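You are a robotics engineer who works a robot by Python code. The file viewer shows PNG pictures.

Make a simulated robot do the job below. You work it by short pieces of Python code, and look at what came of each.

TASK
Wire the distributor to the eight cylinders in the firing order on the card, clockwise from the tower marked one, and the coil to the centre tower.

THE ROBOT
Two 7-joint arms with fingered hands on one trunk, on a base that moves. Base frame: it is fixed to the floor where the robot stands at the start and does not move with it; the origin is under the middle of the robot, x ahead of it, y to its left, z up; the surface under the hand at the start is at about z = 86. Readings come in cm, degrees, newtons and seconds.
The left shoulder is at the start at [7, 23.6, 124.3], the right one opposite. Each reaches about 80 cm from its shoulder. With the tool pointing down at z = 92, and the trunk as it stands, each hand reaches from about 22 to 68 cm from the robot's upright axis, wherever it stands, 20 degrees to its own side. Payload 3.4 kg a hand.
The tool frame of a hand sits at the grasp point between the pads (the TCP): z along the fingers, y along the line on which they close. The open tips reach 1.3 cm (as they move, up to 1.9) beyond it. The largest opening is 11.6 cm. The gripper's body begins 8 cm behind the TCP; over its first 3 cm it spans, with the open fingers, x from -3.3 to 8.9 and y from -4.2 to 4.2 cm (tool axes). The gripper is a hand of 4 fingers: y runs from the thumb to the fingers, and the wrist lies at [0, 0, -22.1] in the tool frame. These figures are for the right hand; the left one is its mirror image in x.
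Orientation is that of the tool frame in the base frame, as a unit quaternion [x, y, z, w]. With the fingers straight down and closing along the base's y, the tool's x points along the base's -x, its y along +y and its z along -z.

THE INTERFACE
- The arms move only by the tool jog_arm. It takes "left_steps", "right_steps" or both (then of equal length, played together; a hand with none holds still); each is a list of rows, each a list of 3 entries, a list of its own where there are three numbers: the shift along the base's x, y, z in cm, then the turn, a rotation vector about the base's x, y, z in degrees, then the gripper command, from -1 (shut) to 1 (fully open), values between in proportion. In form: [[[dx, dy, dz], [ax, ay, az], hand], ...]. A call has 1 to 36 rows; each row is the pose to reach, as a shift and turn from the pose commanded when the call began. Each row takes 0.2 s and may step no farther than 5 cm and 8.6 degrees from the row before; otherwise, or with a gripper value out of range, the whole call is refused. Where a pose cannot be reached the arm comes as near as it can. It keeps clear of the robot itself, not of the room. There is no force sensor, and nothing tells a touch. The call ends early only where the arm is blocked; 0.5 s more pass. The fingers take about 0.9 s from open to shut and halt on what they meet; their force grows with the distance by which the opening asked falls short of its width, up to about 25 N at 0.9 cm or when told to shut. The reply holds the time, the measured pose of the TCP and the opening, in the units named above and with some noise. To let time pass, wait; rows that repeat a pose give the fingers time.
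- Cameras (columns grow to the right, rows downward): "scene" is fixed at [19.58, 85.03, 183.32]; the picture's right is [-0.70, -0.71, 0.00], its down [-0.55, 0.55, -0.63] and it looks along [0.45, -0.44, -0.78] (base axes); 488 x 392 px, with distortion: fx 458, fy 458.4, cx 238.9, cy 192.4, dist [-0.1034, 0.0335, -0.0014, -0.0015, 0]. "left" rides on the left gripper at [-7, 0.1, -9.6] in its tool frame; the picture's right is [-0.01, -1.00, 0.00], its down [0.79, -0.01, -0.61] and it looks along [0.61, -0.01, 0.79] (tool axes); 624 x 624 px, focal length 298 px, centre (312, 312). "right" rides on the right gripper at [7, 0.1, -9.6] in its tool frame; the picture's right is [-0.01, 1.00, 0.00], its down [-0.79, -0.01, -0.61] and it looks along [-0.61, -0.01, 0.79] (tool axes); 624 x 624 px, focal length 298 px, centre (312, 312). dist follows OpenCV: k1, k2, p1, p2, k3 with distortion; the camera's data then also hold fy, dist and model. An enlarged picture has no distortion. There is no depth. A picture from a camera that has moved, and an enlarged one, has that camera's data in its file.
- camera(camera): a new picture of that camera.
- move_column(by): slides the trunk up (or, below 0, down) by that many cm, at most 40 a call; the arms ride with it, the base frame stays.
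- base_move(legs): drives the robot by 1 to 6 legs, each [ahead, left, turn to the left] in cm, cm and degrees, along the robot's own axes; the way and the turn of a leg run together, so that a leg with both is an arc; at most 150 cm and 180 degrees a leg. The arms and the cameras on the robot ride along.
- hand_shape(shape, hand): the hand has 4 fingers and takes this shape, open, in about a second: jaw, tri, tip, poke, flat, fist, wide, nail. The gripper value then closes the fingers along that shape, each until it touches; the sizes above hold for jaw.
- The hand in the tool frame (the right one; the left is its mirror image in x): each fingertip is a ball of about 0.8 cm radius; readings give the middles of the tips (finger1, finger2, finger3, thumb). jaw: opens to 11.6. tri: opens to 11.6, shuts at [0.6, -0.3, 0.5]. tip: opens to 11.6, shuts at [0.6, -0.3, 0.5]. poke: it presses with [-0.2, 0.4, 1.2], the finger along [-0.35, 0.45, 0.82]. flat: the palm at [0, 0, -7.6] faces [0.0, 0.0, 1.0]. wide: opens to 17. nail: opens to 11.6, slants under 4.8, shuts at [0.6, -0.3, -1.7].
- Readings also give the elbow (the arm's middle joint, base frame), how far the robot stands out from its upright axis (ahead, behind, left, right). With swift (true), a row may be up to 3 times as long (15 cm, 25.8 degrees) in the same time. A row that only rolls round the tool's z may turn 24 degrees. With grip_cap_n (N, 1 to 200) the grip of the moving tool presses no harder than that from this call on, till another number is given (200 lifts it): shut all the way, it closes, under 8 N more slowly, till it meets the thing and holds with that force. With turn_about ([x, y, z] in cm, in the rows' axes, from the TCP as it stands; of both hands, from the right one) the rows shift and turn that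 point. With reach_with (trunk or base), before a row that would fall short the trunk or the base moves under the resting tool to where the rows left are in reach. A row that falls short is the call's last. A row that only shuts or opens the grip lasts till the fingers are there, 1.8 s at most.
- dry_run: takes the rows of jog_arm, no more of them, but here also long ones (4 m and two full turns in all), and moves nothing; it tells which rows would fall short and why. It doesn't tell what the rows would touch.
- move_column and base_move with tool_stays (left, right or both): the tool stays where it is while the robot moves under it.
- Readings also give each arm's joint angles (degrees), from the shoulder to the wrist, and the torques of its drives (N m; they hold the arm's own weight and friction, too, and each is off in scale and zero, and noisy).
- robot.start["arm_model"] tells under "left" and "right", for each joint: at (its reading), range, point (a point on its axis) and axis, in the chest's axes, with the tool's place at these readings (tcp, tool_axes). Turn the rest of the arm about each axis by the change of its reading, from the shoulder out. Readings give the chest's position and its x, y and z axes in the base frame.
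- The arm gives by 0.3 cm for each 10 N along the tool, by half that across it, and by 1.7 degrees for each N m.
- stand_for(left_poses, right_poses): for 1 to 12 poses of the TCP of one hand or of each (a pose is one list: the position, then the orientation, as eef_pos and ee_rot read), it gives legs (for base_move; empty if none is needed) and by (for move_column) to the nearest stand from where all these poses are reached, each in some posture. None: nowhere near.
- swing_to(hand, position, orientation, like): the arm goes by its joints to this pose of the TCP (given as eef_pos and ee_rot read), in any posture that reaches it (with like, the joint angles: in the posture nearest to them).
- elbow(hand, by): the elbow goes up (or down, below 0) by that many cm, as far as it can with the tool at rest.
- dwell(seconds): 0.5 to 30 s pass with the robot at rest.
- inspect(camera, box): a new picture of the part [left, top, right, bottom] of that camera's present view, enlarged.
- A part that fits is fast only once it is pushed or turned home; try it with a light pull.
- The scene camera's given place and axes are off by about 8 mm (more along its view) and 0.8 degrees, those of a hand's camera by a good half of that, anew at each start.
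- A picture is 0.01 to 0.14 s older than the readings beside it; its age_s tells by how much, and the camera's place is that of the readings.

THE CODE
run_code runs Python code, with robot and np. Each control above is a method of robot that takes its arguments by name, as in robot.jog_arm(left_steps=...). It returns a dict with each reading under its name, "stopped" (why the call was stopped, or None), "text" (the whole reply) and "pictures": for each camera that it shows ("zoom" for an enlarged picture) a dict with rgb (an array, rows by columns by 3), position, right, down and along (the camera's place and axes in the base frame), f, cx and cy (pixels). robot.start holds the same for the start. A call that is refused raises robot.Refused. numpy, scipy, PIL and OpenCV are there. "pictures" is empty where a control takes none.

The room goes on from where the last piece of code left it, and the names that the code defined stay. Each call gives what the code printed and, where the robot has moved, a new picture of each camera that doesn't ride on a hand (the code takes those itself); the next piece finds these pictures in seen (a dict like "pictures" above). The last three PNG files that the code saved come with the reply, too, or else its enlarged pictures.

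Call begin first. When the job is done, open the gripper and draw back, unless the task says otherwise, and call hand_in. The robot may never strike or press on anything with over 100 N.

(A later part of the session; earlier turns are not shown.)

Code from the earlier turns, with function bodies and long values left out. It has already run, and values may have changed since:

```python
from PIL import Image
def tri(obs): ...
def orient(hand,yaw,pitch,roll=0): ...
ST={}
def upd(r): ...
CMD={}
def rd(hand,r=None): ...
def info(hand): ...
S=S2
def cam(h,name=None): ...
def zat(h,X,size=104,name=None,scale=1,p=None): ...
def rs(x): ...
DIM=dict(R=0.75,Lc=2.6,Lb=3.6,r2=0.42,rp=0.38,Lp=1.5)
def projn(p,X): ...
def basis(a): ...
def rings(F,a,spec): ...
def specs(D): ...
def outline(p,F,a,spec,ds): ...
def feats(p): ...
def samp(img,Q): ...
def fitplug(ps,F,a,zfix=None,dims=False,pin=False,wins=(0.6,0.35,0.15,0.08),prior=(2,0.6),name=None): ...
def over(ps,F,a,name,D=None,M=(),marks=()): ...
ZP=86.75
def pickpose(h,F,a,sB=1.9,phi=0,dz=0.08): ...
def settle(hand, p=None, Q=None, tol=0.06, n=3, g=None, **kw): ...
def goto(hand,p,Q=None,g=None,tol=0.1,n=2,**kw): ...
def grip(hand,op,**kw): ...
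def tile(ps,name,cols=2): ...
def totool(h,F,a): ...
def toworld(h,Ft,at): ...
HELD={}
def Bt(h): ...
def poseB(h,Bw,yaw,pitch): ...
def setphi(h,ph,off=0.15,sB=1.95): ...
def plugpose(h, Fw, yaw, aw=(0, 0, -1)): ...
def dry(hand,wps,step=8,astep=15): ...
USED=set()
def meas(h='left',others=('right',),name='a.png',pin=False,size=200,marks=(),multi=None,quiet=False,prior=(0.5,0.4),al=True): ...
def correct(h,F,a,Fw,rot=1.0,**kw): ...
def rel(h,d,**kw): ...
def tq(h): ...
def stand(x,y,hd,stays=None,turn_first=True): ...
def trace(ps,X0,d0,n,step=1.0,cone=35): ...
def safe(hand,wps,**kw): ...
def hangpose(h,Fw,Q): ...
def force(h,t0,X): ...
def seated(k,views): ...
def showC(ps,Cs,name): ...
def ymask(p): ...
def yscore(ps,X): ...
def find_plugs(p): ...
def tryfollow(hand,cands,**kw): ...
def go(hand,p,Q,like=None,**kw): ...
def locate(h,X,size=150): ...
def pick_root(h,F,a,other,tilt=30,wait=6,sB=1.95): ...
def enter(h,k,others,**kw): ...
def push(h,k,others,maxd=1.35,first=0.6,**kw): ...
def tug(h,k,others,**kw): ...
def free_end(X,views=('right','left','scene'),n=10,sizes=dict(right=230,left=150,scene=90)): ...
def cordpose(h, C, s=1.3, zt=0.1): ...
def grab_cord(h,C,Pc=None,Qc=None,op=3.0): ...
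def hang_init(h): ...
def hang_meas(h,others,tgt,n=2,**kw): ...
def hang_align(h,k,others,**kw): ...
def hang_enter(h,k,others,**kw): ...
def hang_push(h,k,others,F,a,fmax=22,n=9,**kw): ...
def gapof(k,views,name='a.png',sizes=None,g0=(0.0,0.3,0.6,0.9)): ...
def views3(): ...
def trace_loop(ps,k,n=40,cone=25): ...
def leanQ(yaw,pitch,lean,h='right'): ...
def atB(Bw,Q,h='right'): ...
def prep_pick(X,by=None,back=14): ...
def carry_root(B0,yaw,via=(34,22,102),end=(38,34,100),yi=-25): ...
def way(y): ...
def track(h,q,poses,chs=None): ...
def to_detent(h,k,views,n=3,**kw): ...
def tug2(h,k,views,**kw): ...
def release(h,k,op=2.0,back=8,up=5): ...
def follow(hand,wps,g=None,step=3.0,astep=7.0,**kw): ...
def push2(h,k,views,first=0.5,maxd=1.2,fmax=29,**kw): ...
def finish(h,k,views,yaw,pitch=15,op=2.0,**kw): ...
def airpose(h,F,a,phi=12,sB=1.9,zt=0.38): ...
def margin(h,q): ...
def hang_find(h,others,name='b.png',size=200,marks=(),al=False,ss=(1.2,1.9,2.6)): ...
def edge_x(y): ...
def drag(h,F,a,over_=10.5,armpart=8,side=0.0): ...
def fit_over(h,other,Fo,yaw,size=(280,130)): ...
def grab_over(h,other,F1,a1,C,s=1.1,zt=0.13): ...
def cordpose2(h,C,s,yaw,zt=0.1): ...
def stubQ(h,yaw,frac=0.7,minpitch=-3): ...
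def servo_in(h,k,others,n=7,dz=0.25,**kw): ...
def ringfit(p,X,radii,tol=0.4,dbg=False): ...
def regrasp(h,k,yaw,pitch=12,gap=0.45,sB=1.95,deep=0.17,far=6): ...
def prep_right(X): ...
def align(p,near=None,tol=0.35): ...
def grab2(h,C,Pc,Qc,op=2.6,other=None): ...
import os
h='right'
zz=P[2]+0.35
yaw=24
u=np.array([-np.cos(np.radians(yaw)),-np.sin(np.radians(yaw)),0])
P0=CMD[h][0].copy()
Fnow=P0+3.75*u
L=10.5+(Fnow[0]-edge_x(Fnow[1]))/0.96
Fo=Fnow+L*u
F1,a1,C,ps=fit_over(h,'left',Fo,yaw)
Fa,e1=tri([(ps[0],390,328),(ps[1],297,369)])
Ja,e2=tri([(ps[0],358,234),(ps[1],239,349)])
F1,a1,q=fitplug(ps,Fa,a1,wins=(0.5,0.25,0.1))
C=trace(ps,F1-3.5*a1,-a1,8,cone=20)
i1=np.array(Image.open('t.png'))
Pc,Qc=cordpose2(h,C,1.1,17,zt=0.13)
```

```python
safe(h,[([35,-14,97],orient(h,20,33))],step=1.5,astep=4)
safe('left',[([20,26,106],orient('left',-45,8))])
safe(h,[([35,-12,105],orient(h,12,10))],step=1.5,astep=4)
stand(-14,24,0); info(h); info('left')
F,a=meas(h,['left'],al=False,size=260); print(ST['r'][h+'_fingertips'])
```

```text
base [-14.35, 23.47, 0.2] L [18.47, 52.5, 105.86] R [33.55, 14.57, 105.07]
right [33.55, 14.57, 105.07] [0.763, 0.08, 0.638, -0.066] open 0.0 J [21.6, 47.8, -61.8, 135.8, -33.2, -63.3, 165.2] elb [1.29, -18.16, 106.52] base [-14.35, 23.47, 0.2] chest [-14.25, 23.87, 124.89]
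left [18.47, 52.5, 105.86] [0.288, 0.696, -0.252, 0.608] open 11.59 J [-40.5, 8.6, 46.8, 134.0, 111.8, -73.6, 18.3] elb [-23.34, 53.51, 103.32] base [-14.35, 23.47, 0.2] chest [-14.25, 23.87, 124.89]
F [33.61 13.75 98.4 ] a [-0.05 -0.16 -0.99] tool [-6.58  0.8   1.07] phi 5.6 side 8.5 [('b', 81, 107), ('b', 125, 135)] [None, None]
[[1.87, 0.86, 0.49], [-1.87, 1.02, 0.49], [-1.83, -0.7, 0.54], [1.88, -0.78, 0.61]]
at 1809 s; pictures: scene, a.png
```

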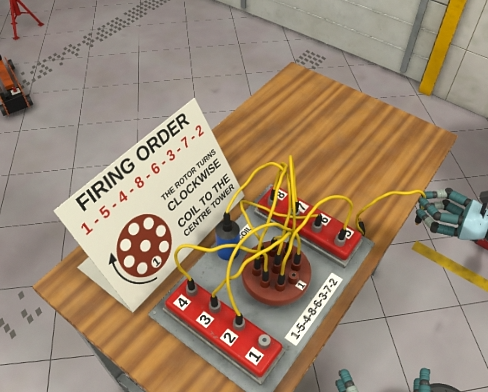

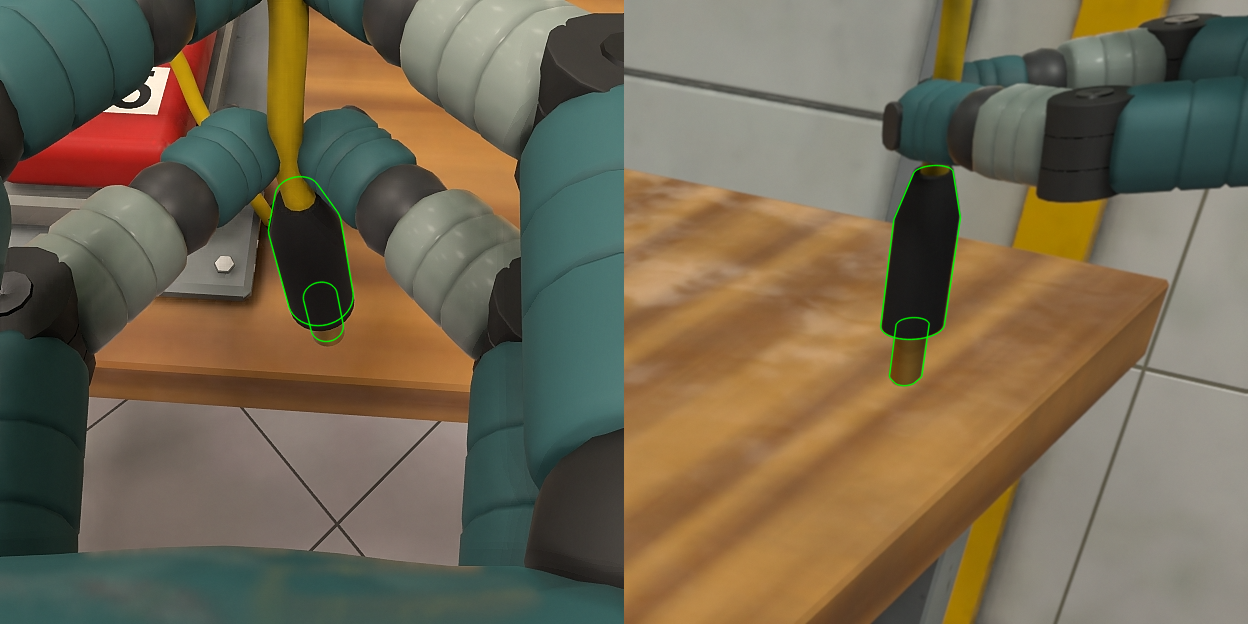

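```python
safe(h,[([34,15,104.5],orient(h,0,6))],step=1.5,astep=4)
stand(-14.5,38,0); info(h)
tile([zat('scene',[43,26,98],130),cam('left'),cam('right')],'b.png')
```

```text
base [-14.73, 38.07, 0.3] L [18.32, 66.95, 106.02] R [33.79, 29.59, 104.52]
right [33.79, 29.59, 104.52] [0.741, 0.0, 0.671, 0.0] open 0.0 J [13.1, 32.4, -58.8, 128.3, -49.9, -70.8, 162.5] elb [-0.55, 1.68, 101.49] base [-14.73, 38.07, 0.3] chest [-14.46, 38.32, 124.97]
at 1812 s; pictures: scene, b.png
```

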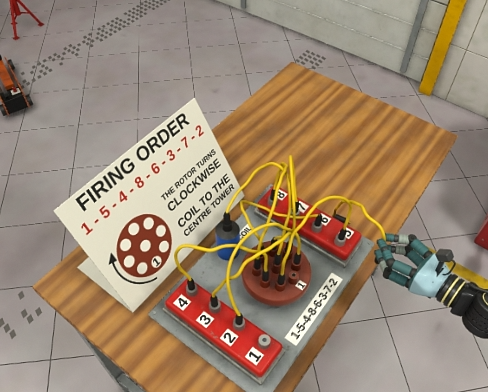

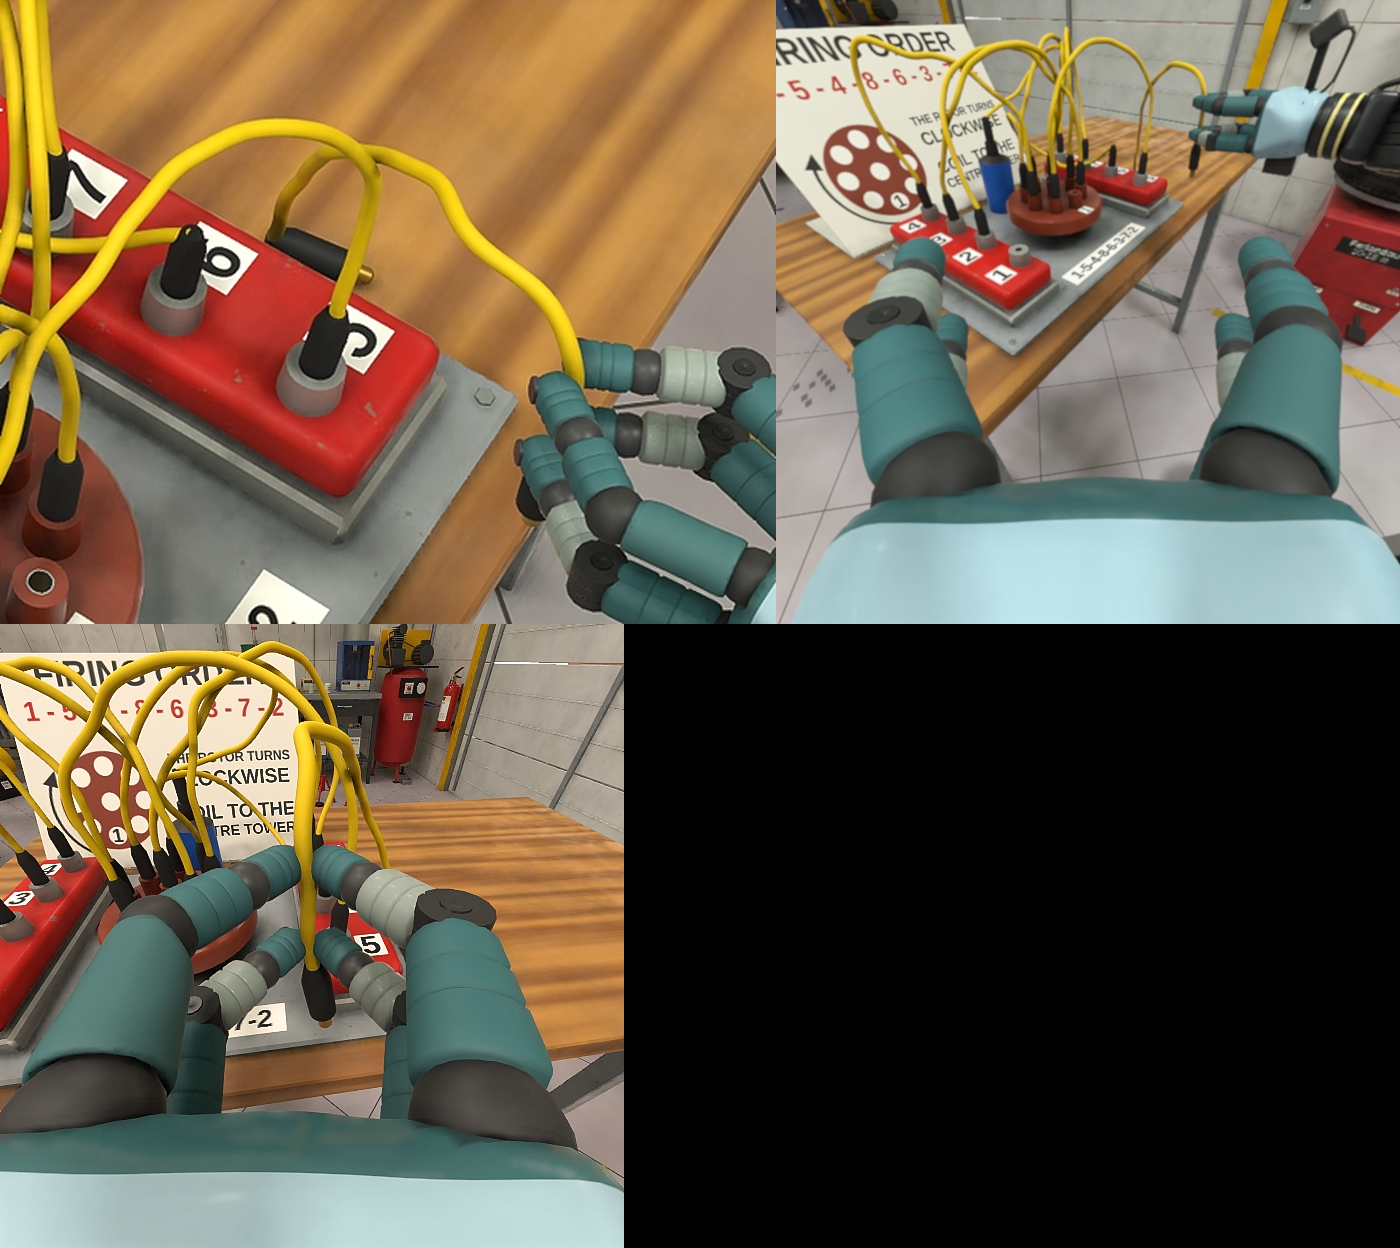

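```python
stand(-14,46,0,stays='right')
k='T1'; tgt=S[k]; ST['k']=k; ST['outer']=False
ok=tryfollow('left',[[([29,64,100.5],orient('left',-52,4))],[([28,66,101],orient('left',-50,4))]]); info('left')
yi=8
safe(h,[plugpose(h,tgt+[-9,-6,2.8],yi),plugpose(h,tgt+[-6,-1,2.6],yi)],step=1.2,astep=4); info(h)
F,a=meas(h,['left'],size=240,marks=[tgt],al=False)
tile([zat('scene',[45,34,100],130),cam('right'),zat('left',[44,40,102],300)],'b.png')
```

```text
base [-13.46, 46.28, 0.2] L [19.03, 74.65, 106.16] R [33.93, 29.29, 104.48]
left [28.96, 64.12, 100.22] [0.32, 0.659, -0.298, 0.612] open 11.59 J [-22.0, 10.4, 17.3, 119.5, 96.0, -63.0, 13.9] elb [-14.44, 75.75, 99.24] base [-13.46, 46.27, 0.2] chest [-13.73, 46.11, 124.83]
right [39.28, 41.72, 104.21] [0.741, 0.002, 0.664, -0.101] open 0.0 J [4.5, 16.6, -42.6, 119.0, -45.1, -47.3, 154.4] elb [-2.6, 16.33, 98.56] base [-13.46, 46.27, 0.2] chest [-13.66, 46.19, 124.99]
F [39.44 42.01 97.33] a [ 0.02 -0.01 -1.  ] tool [-6.79  0.75  0.88] phi 6.9 side 9.1 [('b', 88, 106), ('b', 127, 135)] [None, None]
at 1821 s; pictures: scene, a.png, b.png
```

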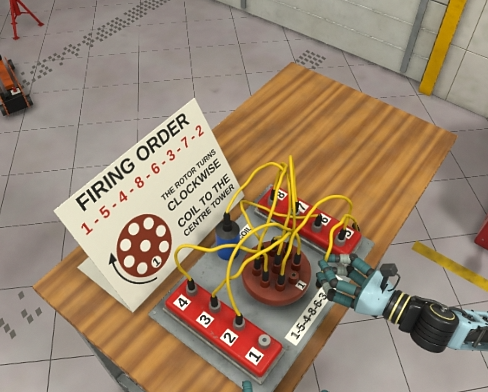

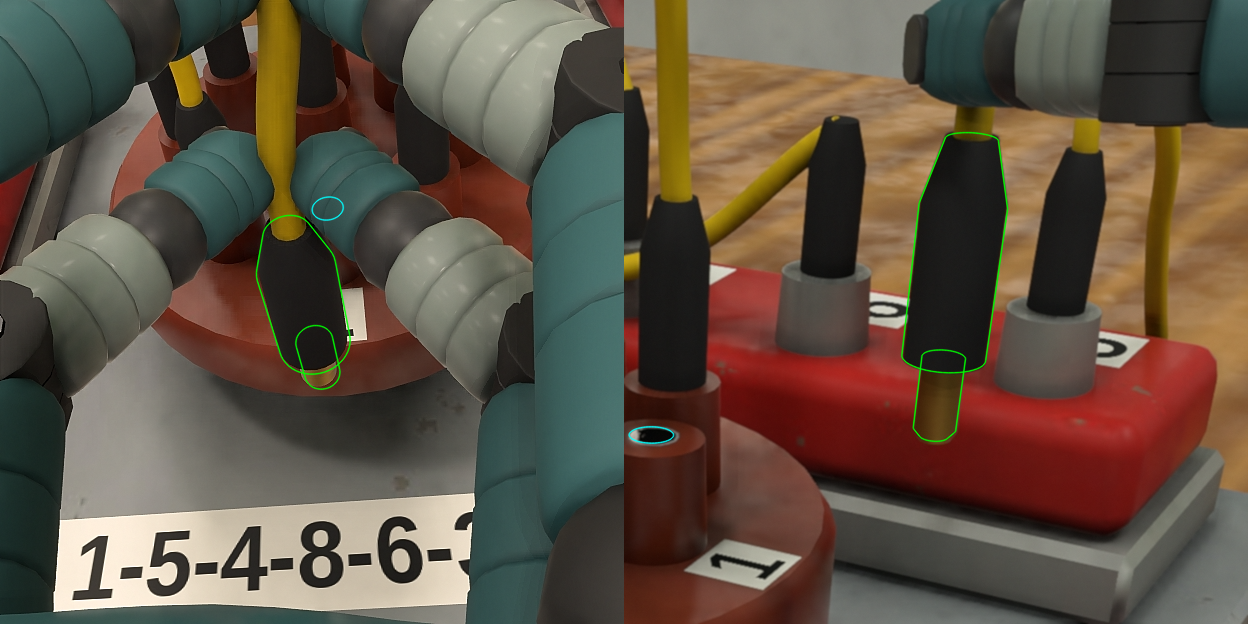

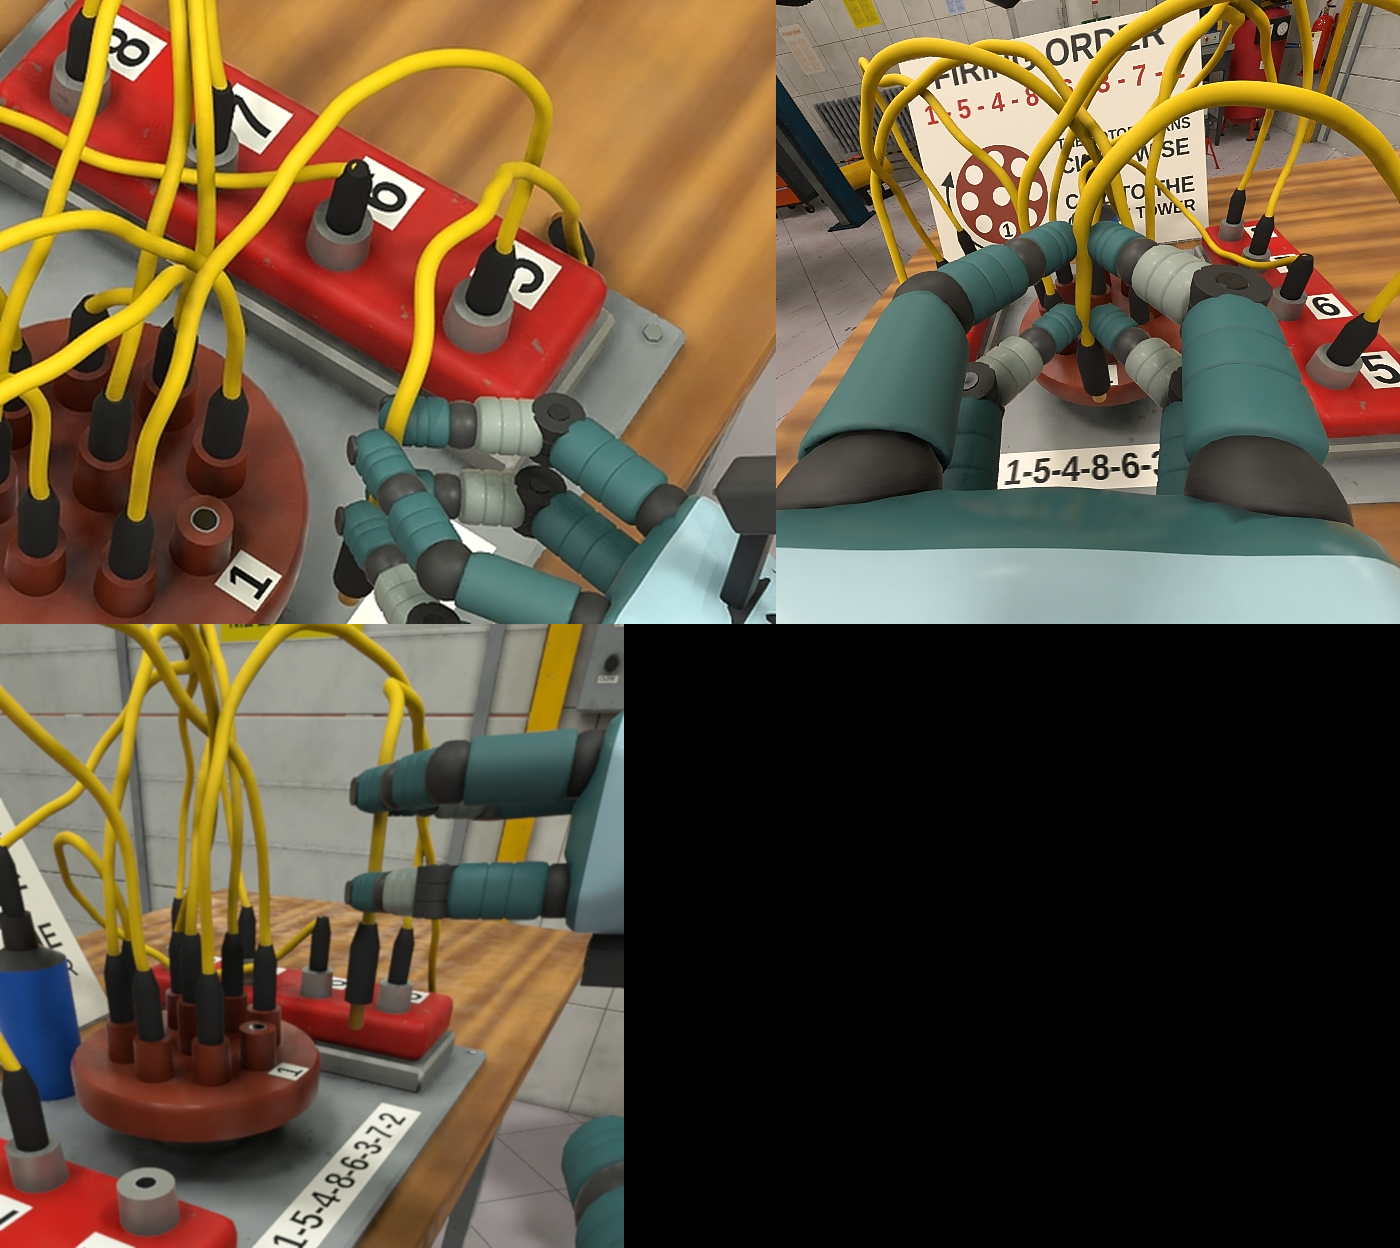

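```python
safe(h,[plugpose(h,tgt+[-2,0,2.5],yi),plugpose(h,tgt+[0,0,2.3],yi)],step=0.8,astep=4); info(h)
F,a=meas(h,['left'],size=240,marks=[tgt]); print(F-tgt)
tile([zat('scene',[45,34,100],130),zat('left',[44,40,102],300)],'b.png')
```

```text
right [45.59, 42.67, 103.83] [0.747, 0.001, 0.657, -0.105] open 0.0 J [12.5, 9.3, -38.0, 106.3, -38.3, -41.9, 149.3] elb [1.6, 20.01, 98.93] base [-13.46, 46.27, 0.2] chest [-13.64, 46.19, 124.95]
F [45.89 42.97 97.09] a [ 0.03  0.04 -1.  ] tool [-6.61  0.8   1.12] phi 8.6 side 7.1 [('b', 78, 104), ('b', 51, 134)] [(13.1, [-0.22, -0.08]), (12.2, [0.02, 0.04])]
[0.36 0.29 2.32]
at 1823 s; pictures: scene, a.png, b.png
```

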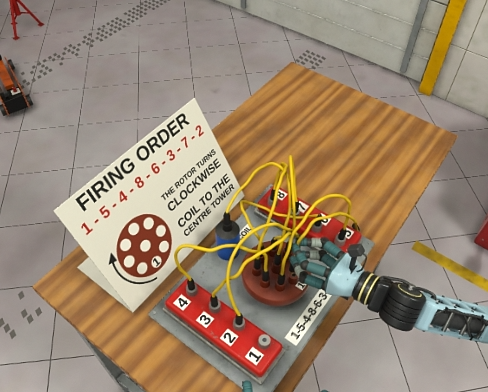

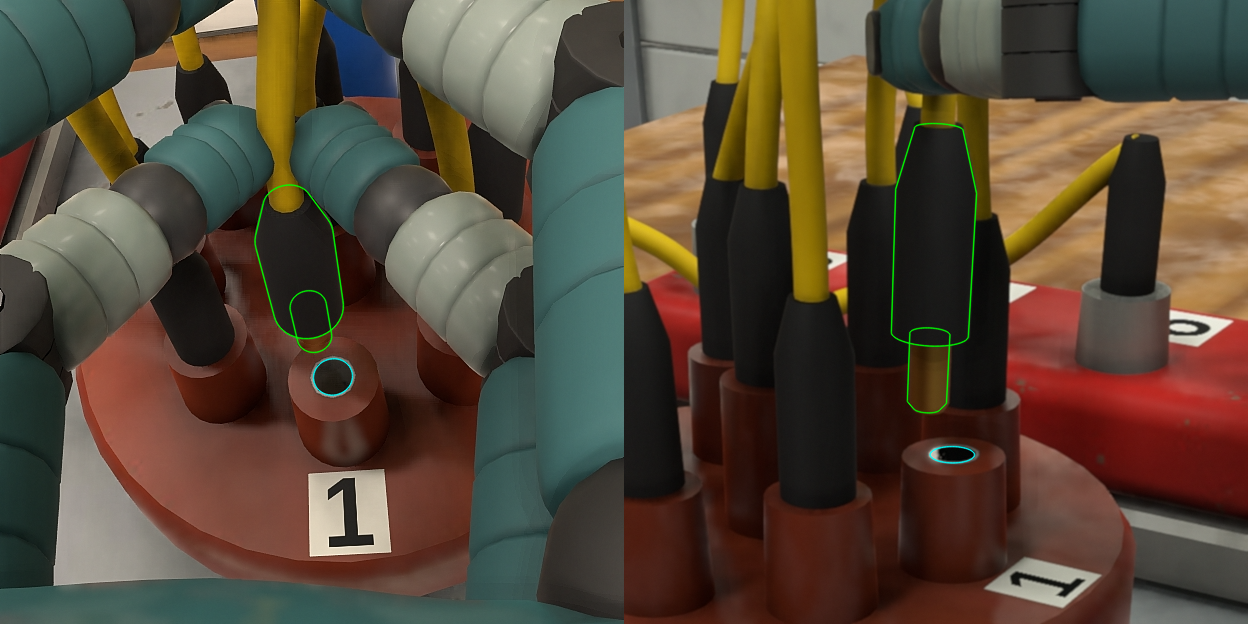

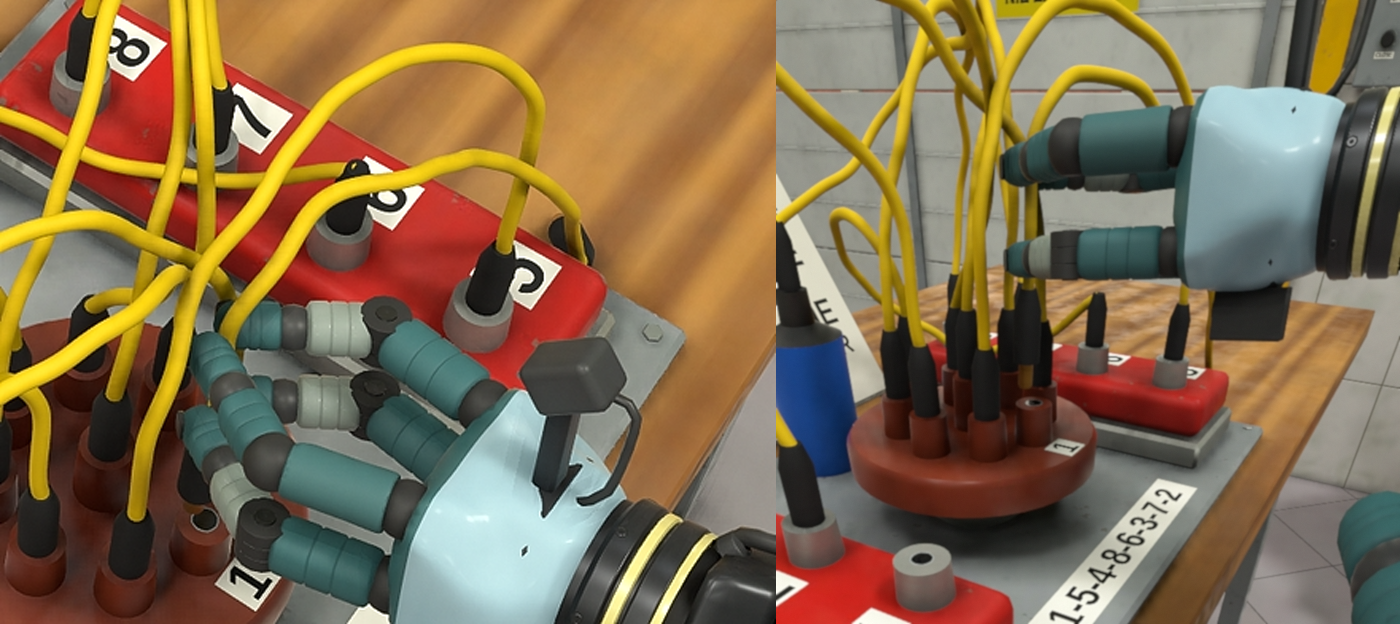

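```python
F,a=ST['F']; correct(h,F,a,tgt+[0,0,1.9],step=0.5)
F,a=meas(h,['left'],size=240,marks=[tgt],pin=True); print(F+a*DIM['Lp']-tgt)
```

```text
F [45.48 42.72 96.62] a [-0.01  0.01 -1.  ] tool [-6.76  0.61  1.24] phi 8.6 side 6.7 [('b', 83, 104), ('p', 2, 45), ('b', 63, 134), ('p', 16, 56)] [(10.0, [-0.1, -0.08]), (12.0, [0.02, 0.04])]
[-0.07  0.05  0.46]
at 1824 s; pictures: scene, a.png
```

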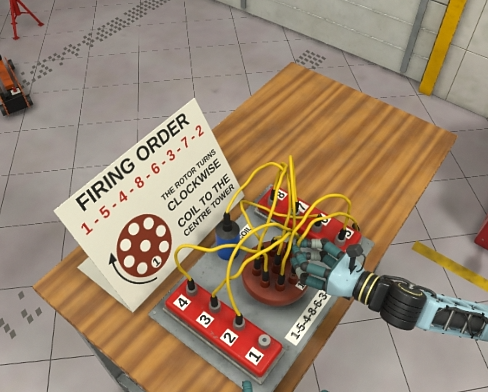

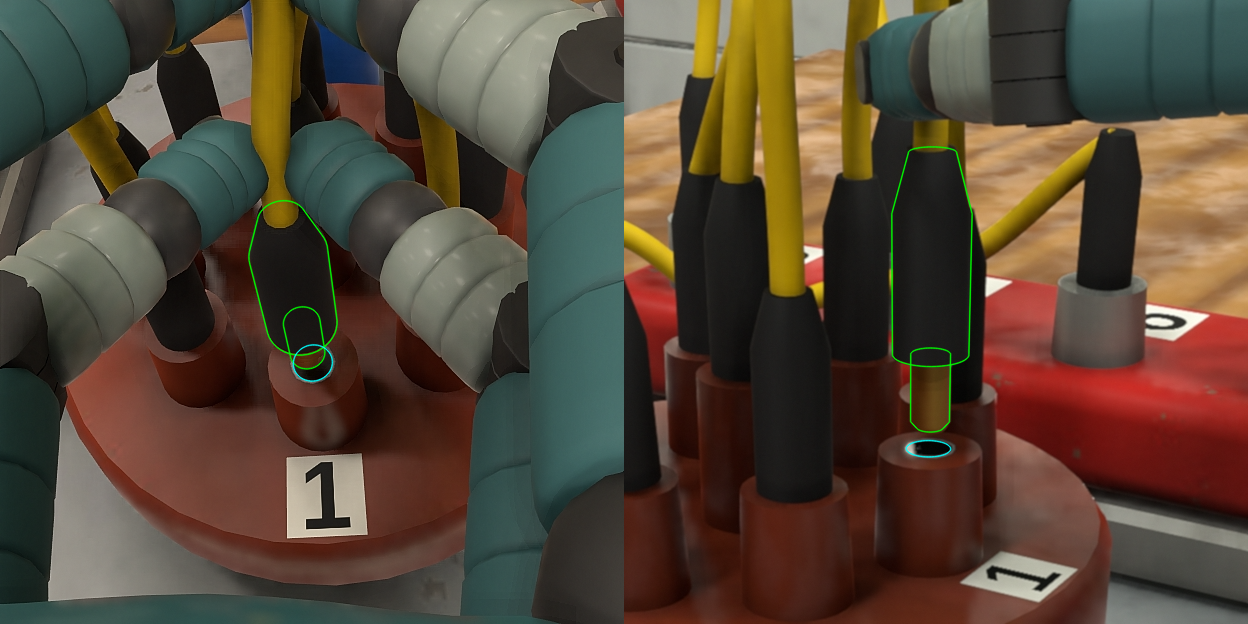

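```python
enter(h,k,['left'],size=240)
g=to_detent(h,k,['left']); ST['g0']=g
```

```text
tip err [0.04 0.03 0.47] a [ 0.01  0.   -1.  ]
face err [-0.   -0.02  1.08] a [ 0.08  0.05 -1.  ] force [-0.42  0.33 -3.69] defl [ 0.08 -0.04 -0.1 ]
gap 0.66 [('b', 60, 132)] [-1.41  0.56 -5.1 ]
gap 0.61 [('b', 61, 132)] [-1.35  1.5  -8.93]
at 1828 s; pictures: scene, a.png
```

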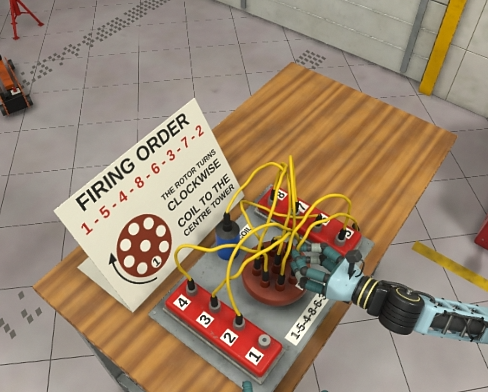

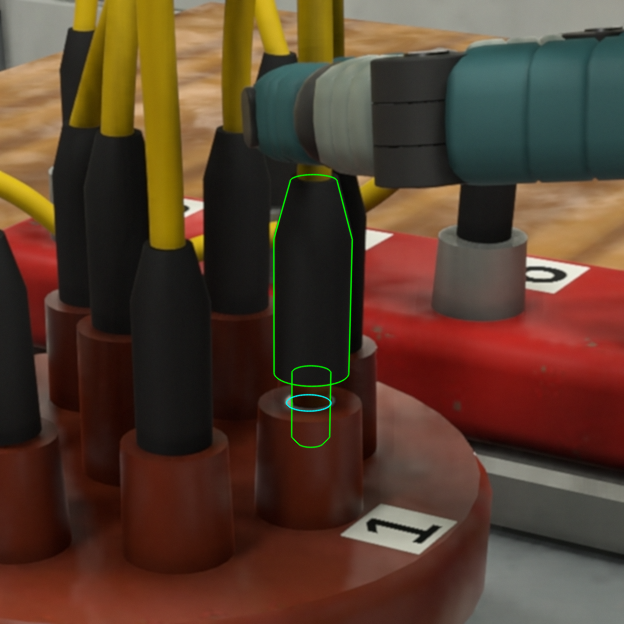

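```python
rel(h,[0,0,0.25]); grip(h,1.9)
g,q=gapof(k,['left']); print('gap after opening',g,q); ST['g0']=g
assert g<0.8
regrasp(h,k,8.4,pitch=12,far=0,gap=g,deep=0.14); ST['outer']=True
tile([zat(h,tgt+[0,0,2.5],240),zat('left',tgt+[0,0,2.5],104)],'b.png')
```

```text
gap after opening 0.6723396411462375 [('b', 82, 131)]
lateral -0.19 [('b', 91, 108)]
right [45.64, 42.89, 99.29] [0.774, 0.056, 0.629, -0.047] open 2.07 J [13.7, 10.1, -40.8, 101.3, -37.7, -43.9, 144.0] elb [2.06, 19.59, 98.92] base [-13.46, 46.27, 0.2] chest [-13.6, 46.16, 124.89]
[[1.93, 0.54, 0.64], [-1.99, 1.43, 0.38], [-1.87, -1.04, 0.45], [1.94, -0.41, 0.53]] [ 0.54 -0.23 -1.6 ]
at 1835 s; pictures: scene, a.png, b.png
```

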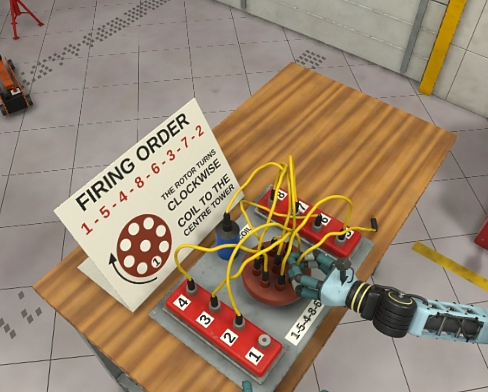

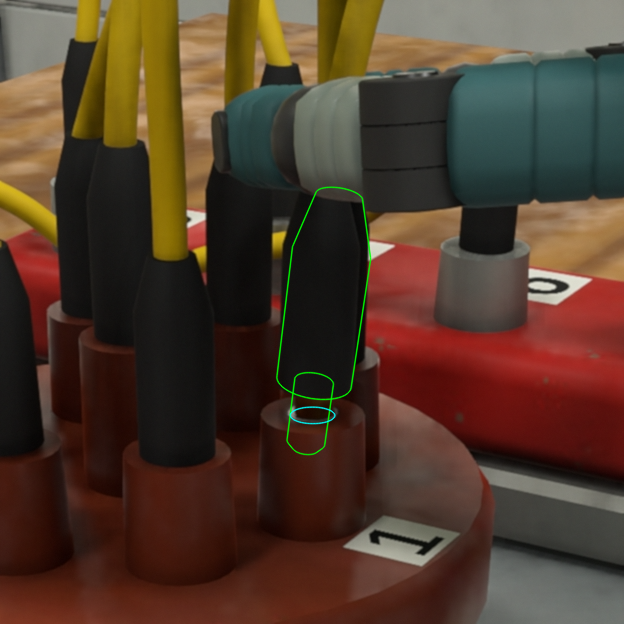

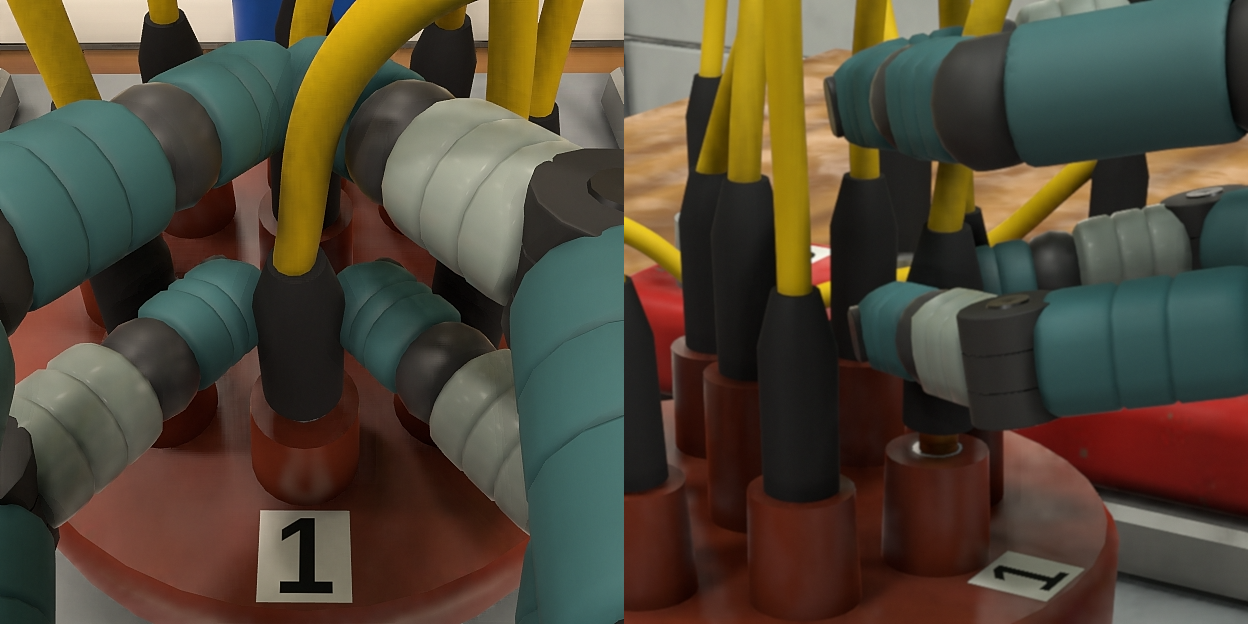

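```python
z0=rd(h)[0][2]; dd=0.5
for i in range(7):
    rel(h,[0,0,-dd],step=0.2); dd=0.3
    f=force(h,ST['t0'],tgt); dz=z0-rd(h)[0][2]
    g,q=gapof(k,['left']); print('gap %.2f'%g,q,f,'down %.2f'%dz)
    if (dz>0.62 and f[2]<-12) or f[2]<-31: break
```

```text
gap 0.53 [('b', 36, 131)] [-0.76 -0.12 -9.47] down -0.17
gap 0.55 [('b', 37, 131)] [  0.     2.75 -15.55] down -0.13
gap 0.53 [('b', 36, 131)] [ -1.56   4.97 -23.66] down 0.06
gap 0.45 [('b', 39, 131)] [ -2.08   6.32 -29.77] down 0.12
gap 0.40 [('b', 39, 131)] [ -2.35   7.17 -33.91] down 0.17
at 1839 s; pictures: scene, a.png
```

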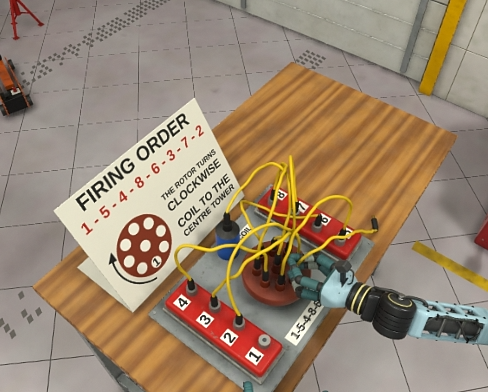

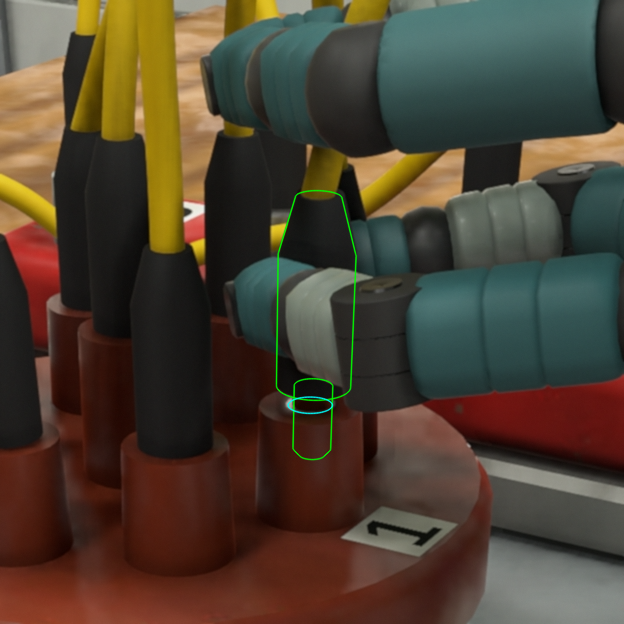

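```python
for i in range(3):
    rel(h,[0.04,-0.13,0.0],step=0.1)
    f=force(h,ST['t0'],tgt); dz=z0-rd(h)[0][2]
    g,q=gapof(k,['left']); print('gap %.2f'%g,q,f,'down %.2f'%dz,ST['r'][h+'_fingertips'])
    if g<0.12 or abs(f[1])<1.5: break
tile([zat(h,tgt+[0,0,2.5],240),zat('left',tgt+[0,0,2.5],104)],'b.png')
```

```text
gap 0.11 [('b', 36, 131)] [ -3.68   6.47 -34.87] down 0.25 [[1.93, 0.54, 0.64], [-1.99, 1.43, 0.38], [-1.94, -0.86, 0.41], [1.89, -0.28, 0.53]]
at 1840 s; pictures: scene, a.png, b.png
```

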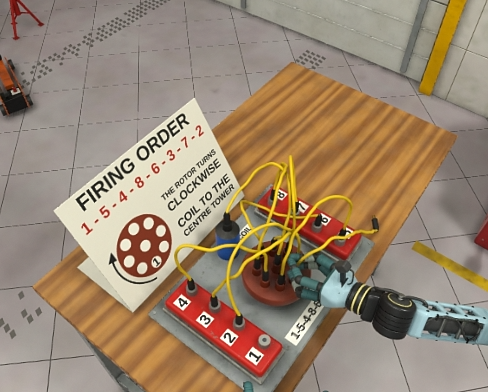

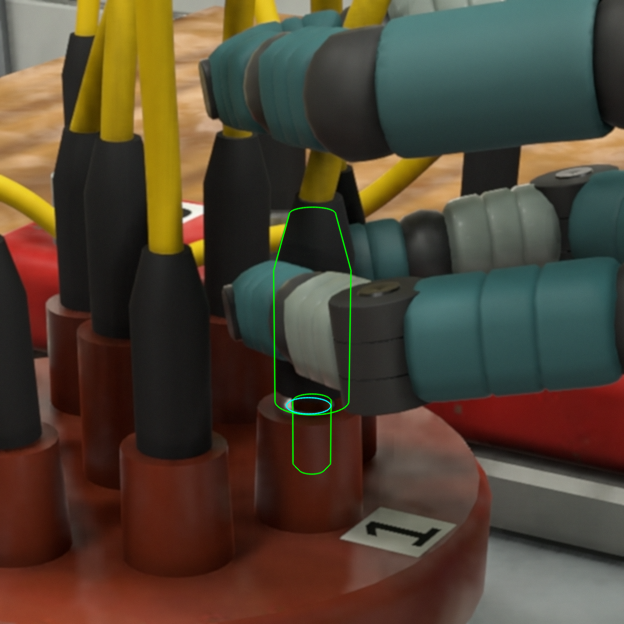

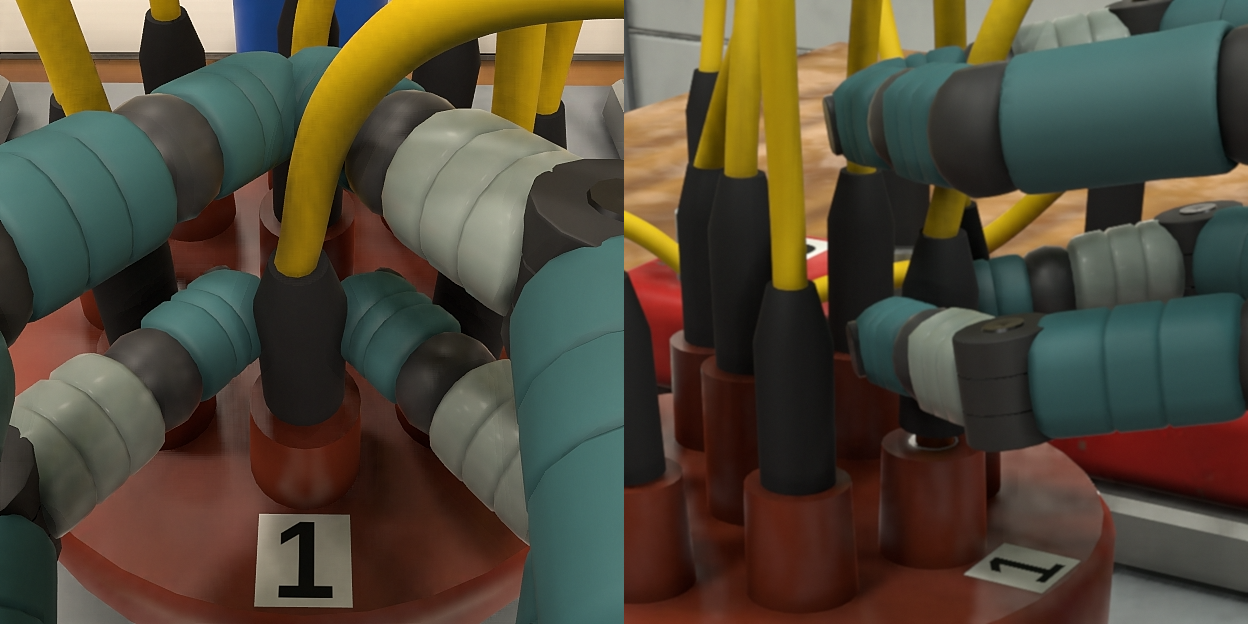

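```python
rel(h,[0,0.05,0.5],step=0.2)
for st in ([0.2,0.03,0],[0,0,-0.3],[0.1,0,-0.2]):
    rel(h,st,step=0.1)
    f=force(h,ST['t0'],tgt); dz=z0-rd(h)[0][2]
    g,q=gapof(k,['left']); print('gap %.2f'%g,q,f,'down %.2f'%dz,ST['r'][h+'_fingertips'])
    if dz>0.5: break
tile([zat(h,tgt+[0,0,2.5],240),zat('left',tgt+[0,0,2.5],104)],'b.png')
```

```text
gap -0.00 [('b', 37, 131)] [ -0.09   1.34 -13.18] down 0.60 [[1.93, 0.54, 0.64], [-1.99, 1.43, 0.38], [-1.94, -0.86, 0.41], [1.89, -0.28, 0.53]]
at 1842 s; pictures: scene, a.png, b.png
```

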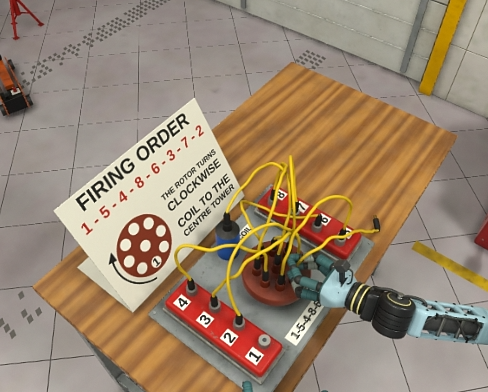

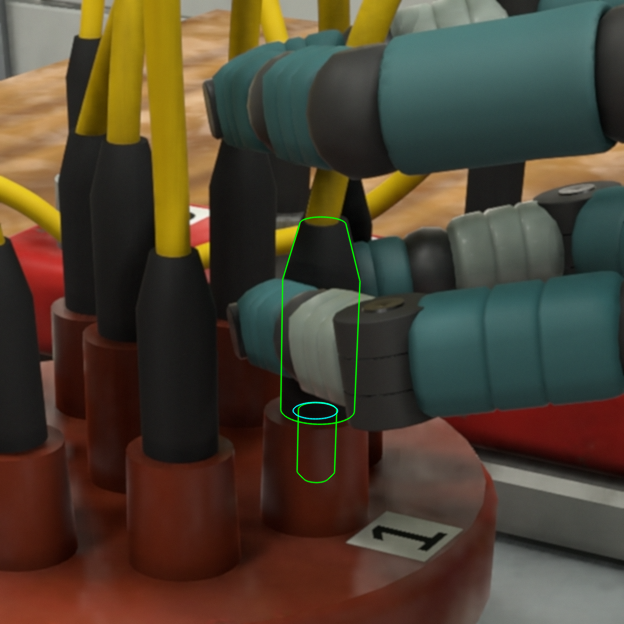

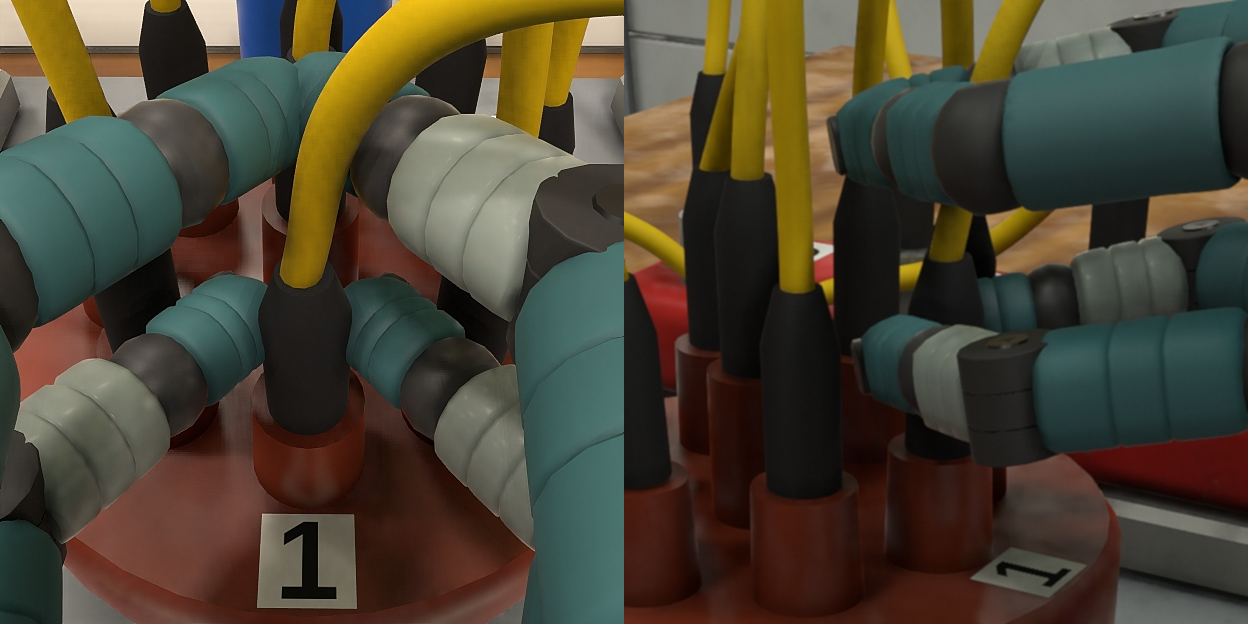

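```python
print(tug2(h,k,['left']))
grip(h,2.0); USED.add(k)
Qi=CMD[h][1]; d=Qi.apply([0,0,1]); d[2]=0; d/=np.linalg.norm(d)
rel(h,-1.6*d+[0,-0.05,0],step=0.5)
grip(h,3.6)
tile([zat('left',tgt+[-2,-3,5],260),cam('right')],'b.png')
```

```text
tug: gap 0.03 force [-0.03 -1.98  4.79]
True
at 1847 s; pictures: scene, a.png, b.png
```

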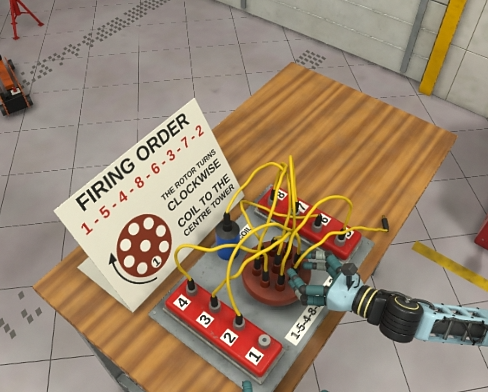

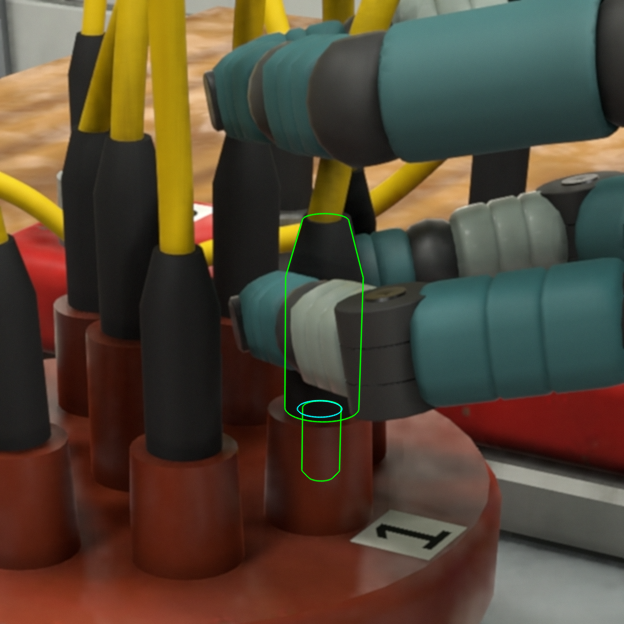

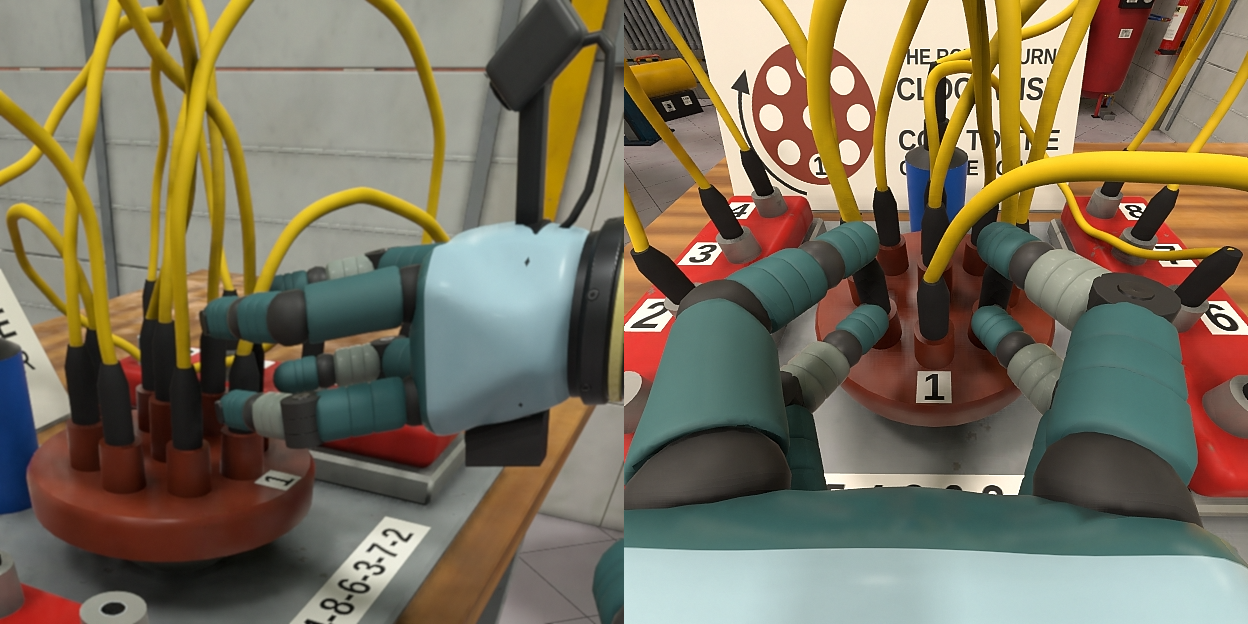

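```python
rel(h,-4*d+[0,0,-0.2],step=0.8)
rel(h,-6*d+[0,0,0.5],step=1.2)
g,q=gapof(k,['left']); print(g,q)
ST['k']=None; ST['outer']=False
pz=[zat('scene',[41,22,92],110),cam('right'),zat('left',[41,22,94],200)]
tile(pz,'b.png'); info(h)
```

```text
0.027940665213989746 [('b', 76, 131)]
right [34.48, 41.16, 98.97] [0.777, 0.058, 0.625, -0.046] open 3.47 J [-4.8, 18.9, -44.1, 122.7, -47.4, -49.2, 146.5] elb [-7.04, 15.39, 98.34] base [-13.46, 46.27, 0.2] chest [-13.77, 46.1, 125.02]
at 1850 s; pictures: scene, a.png, b.png
```

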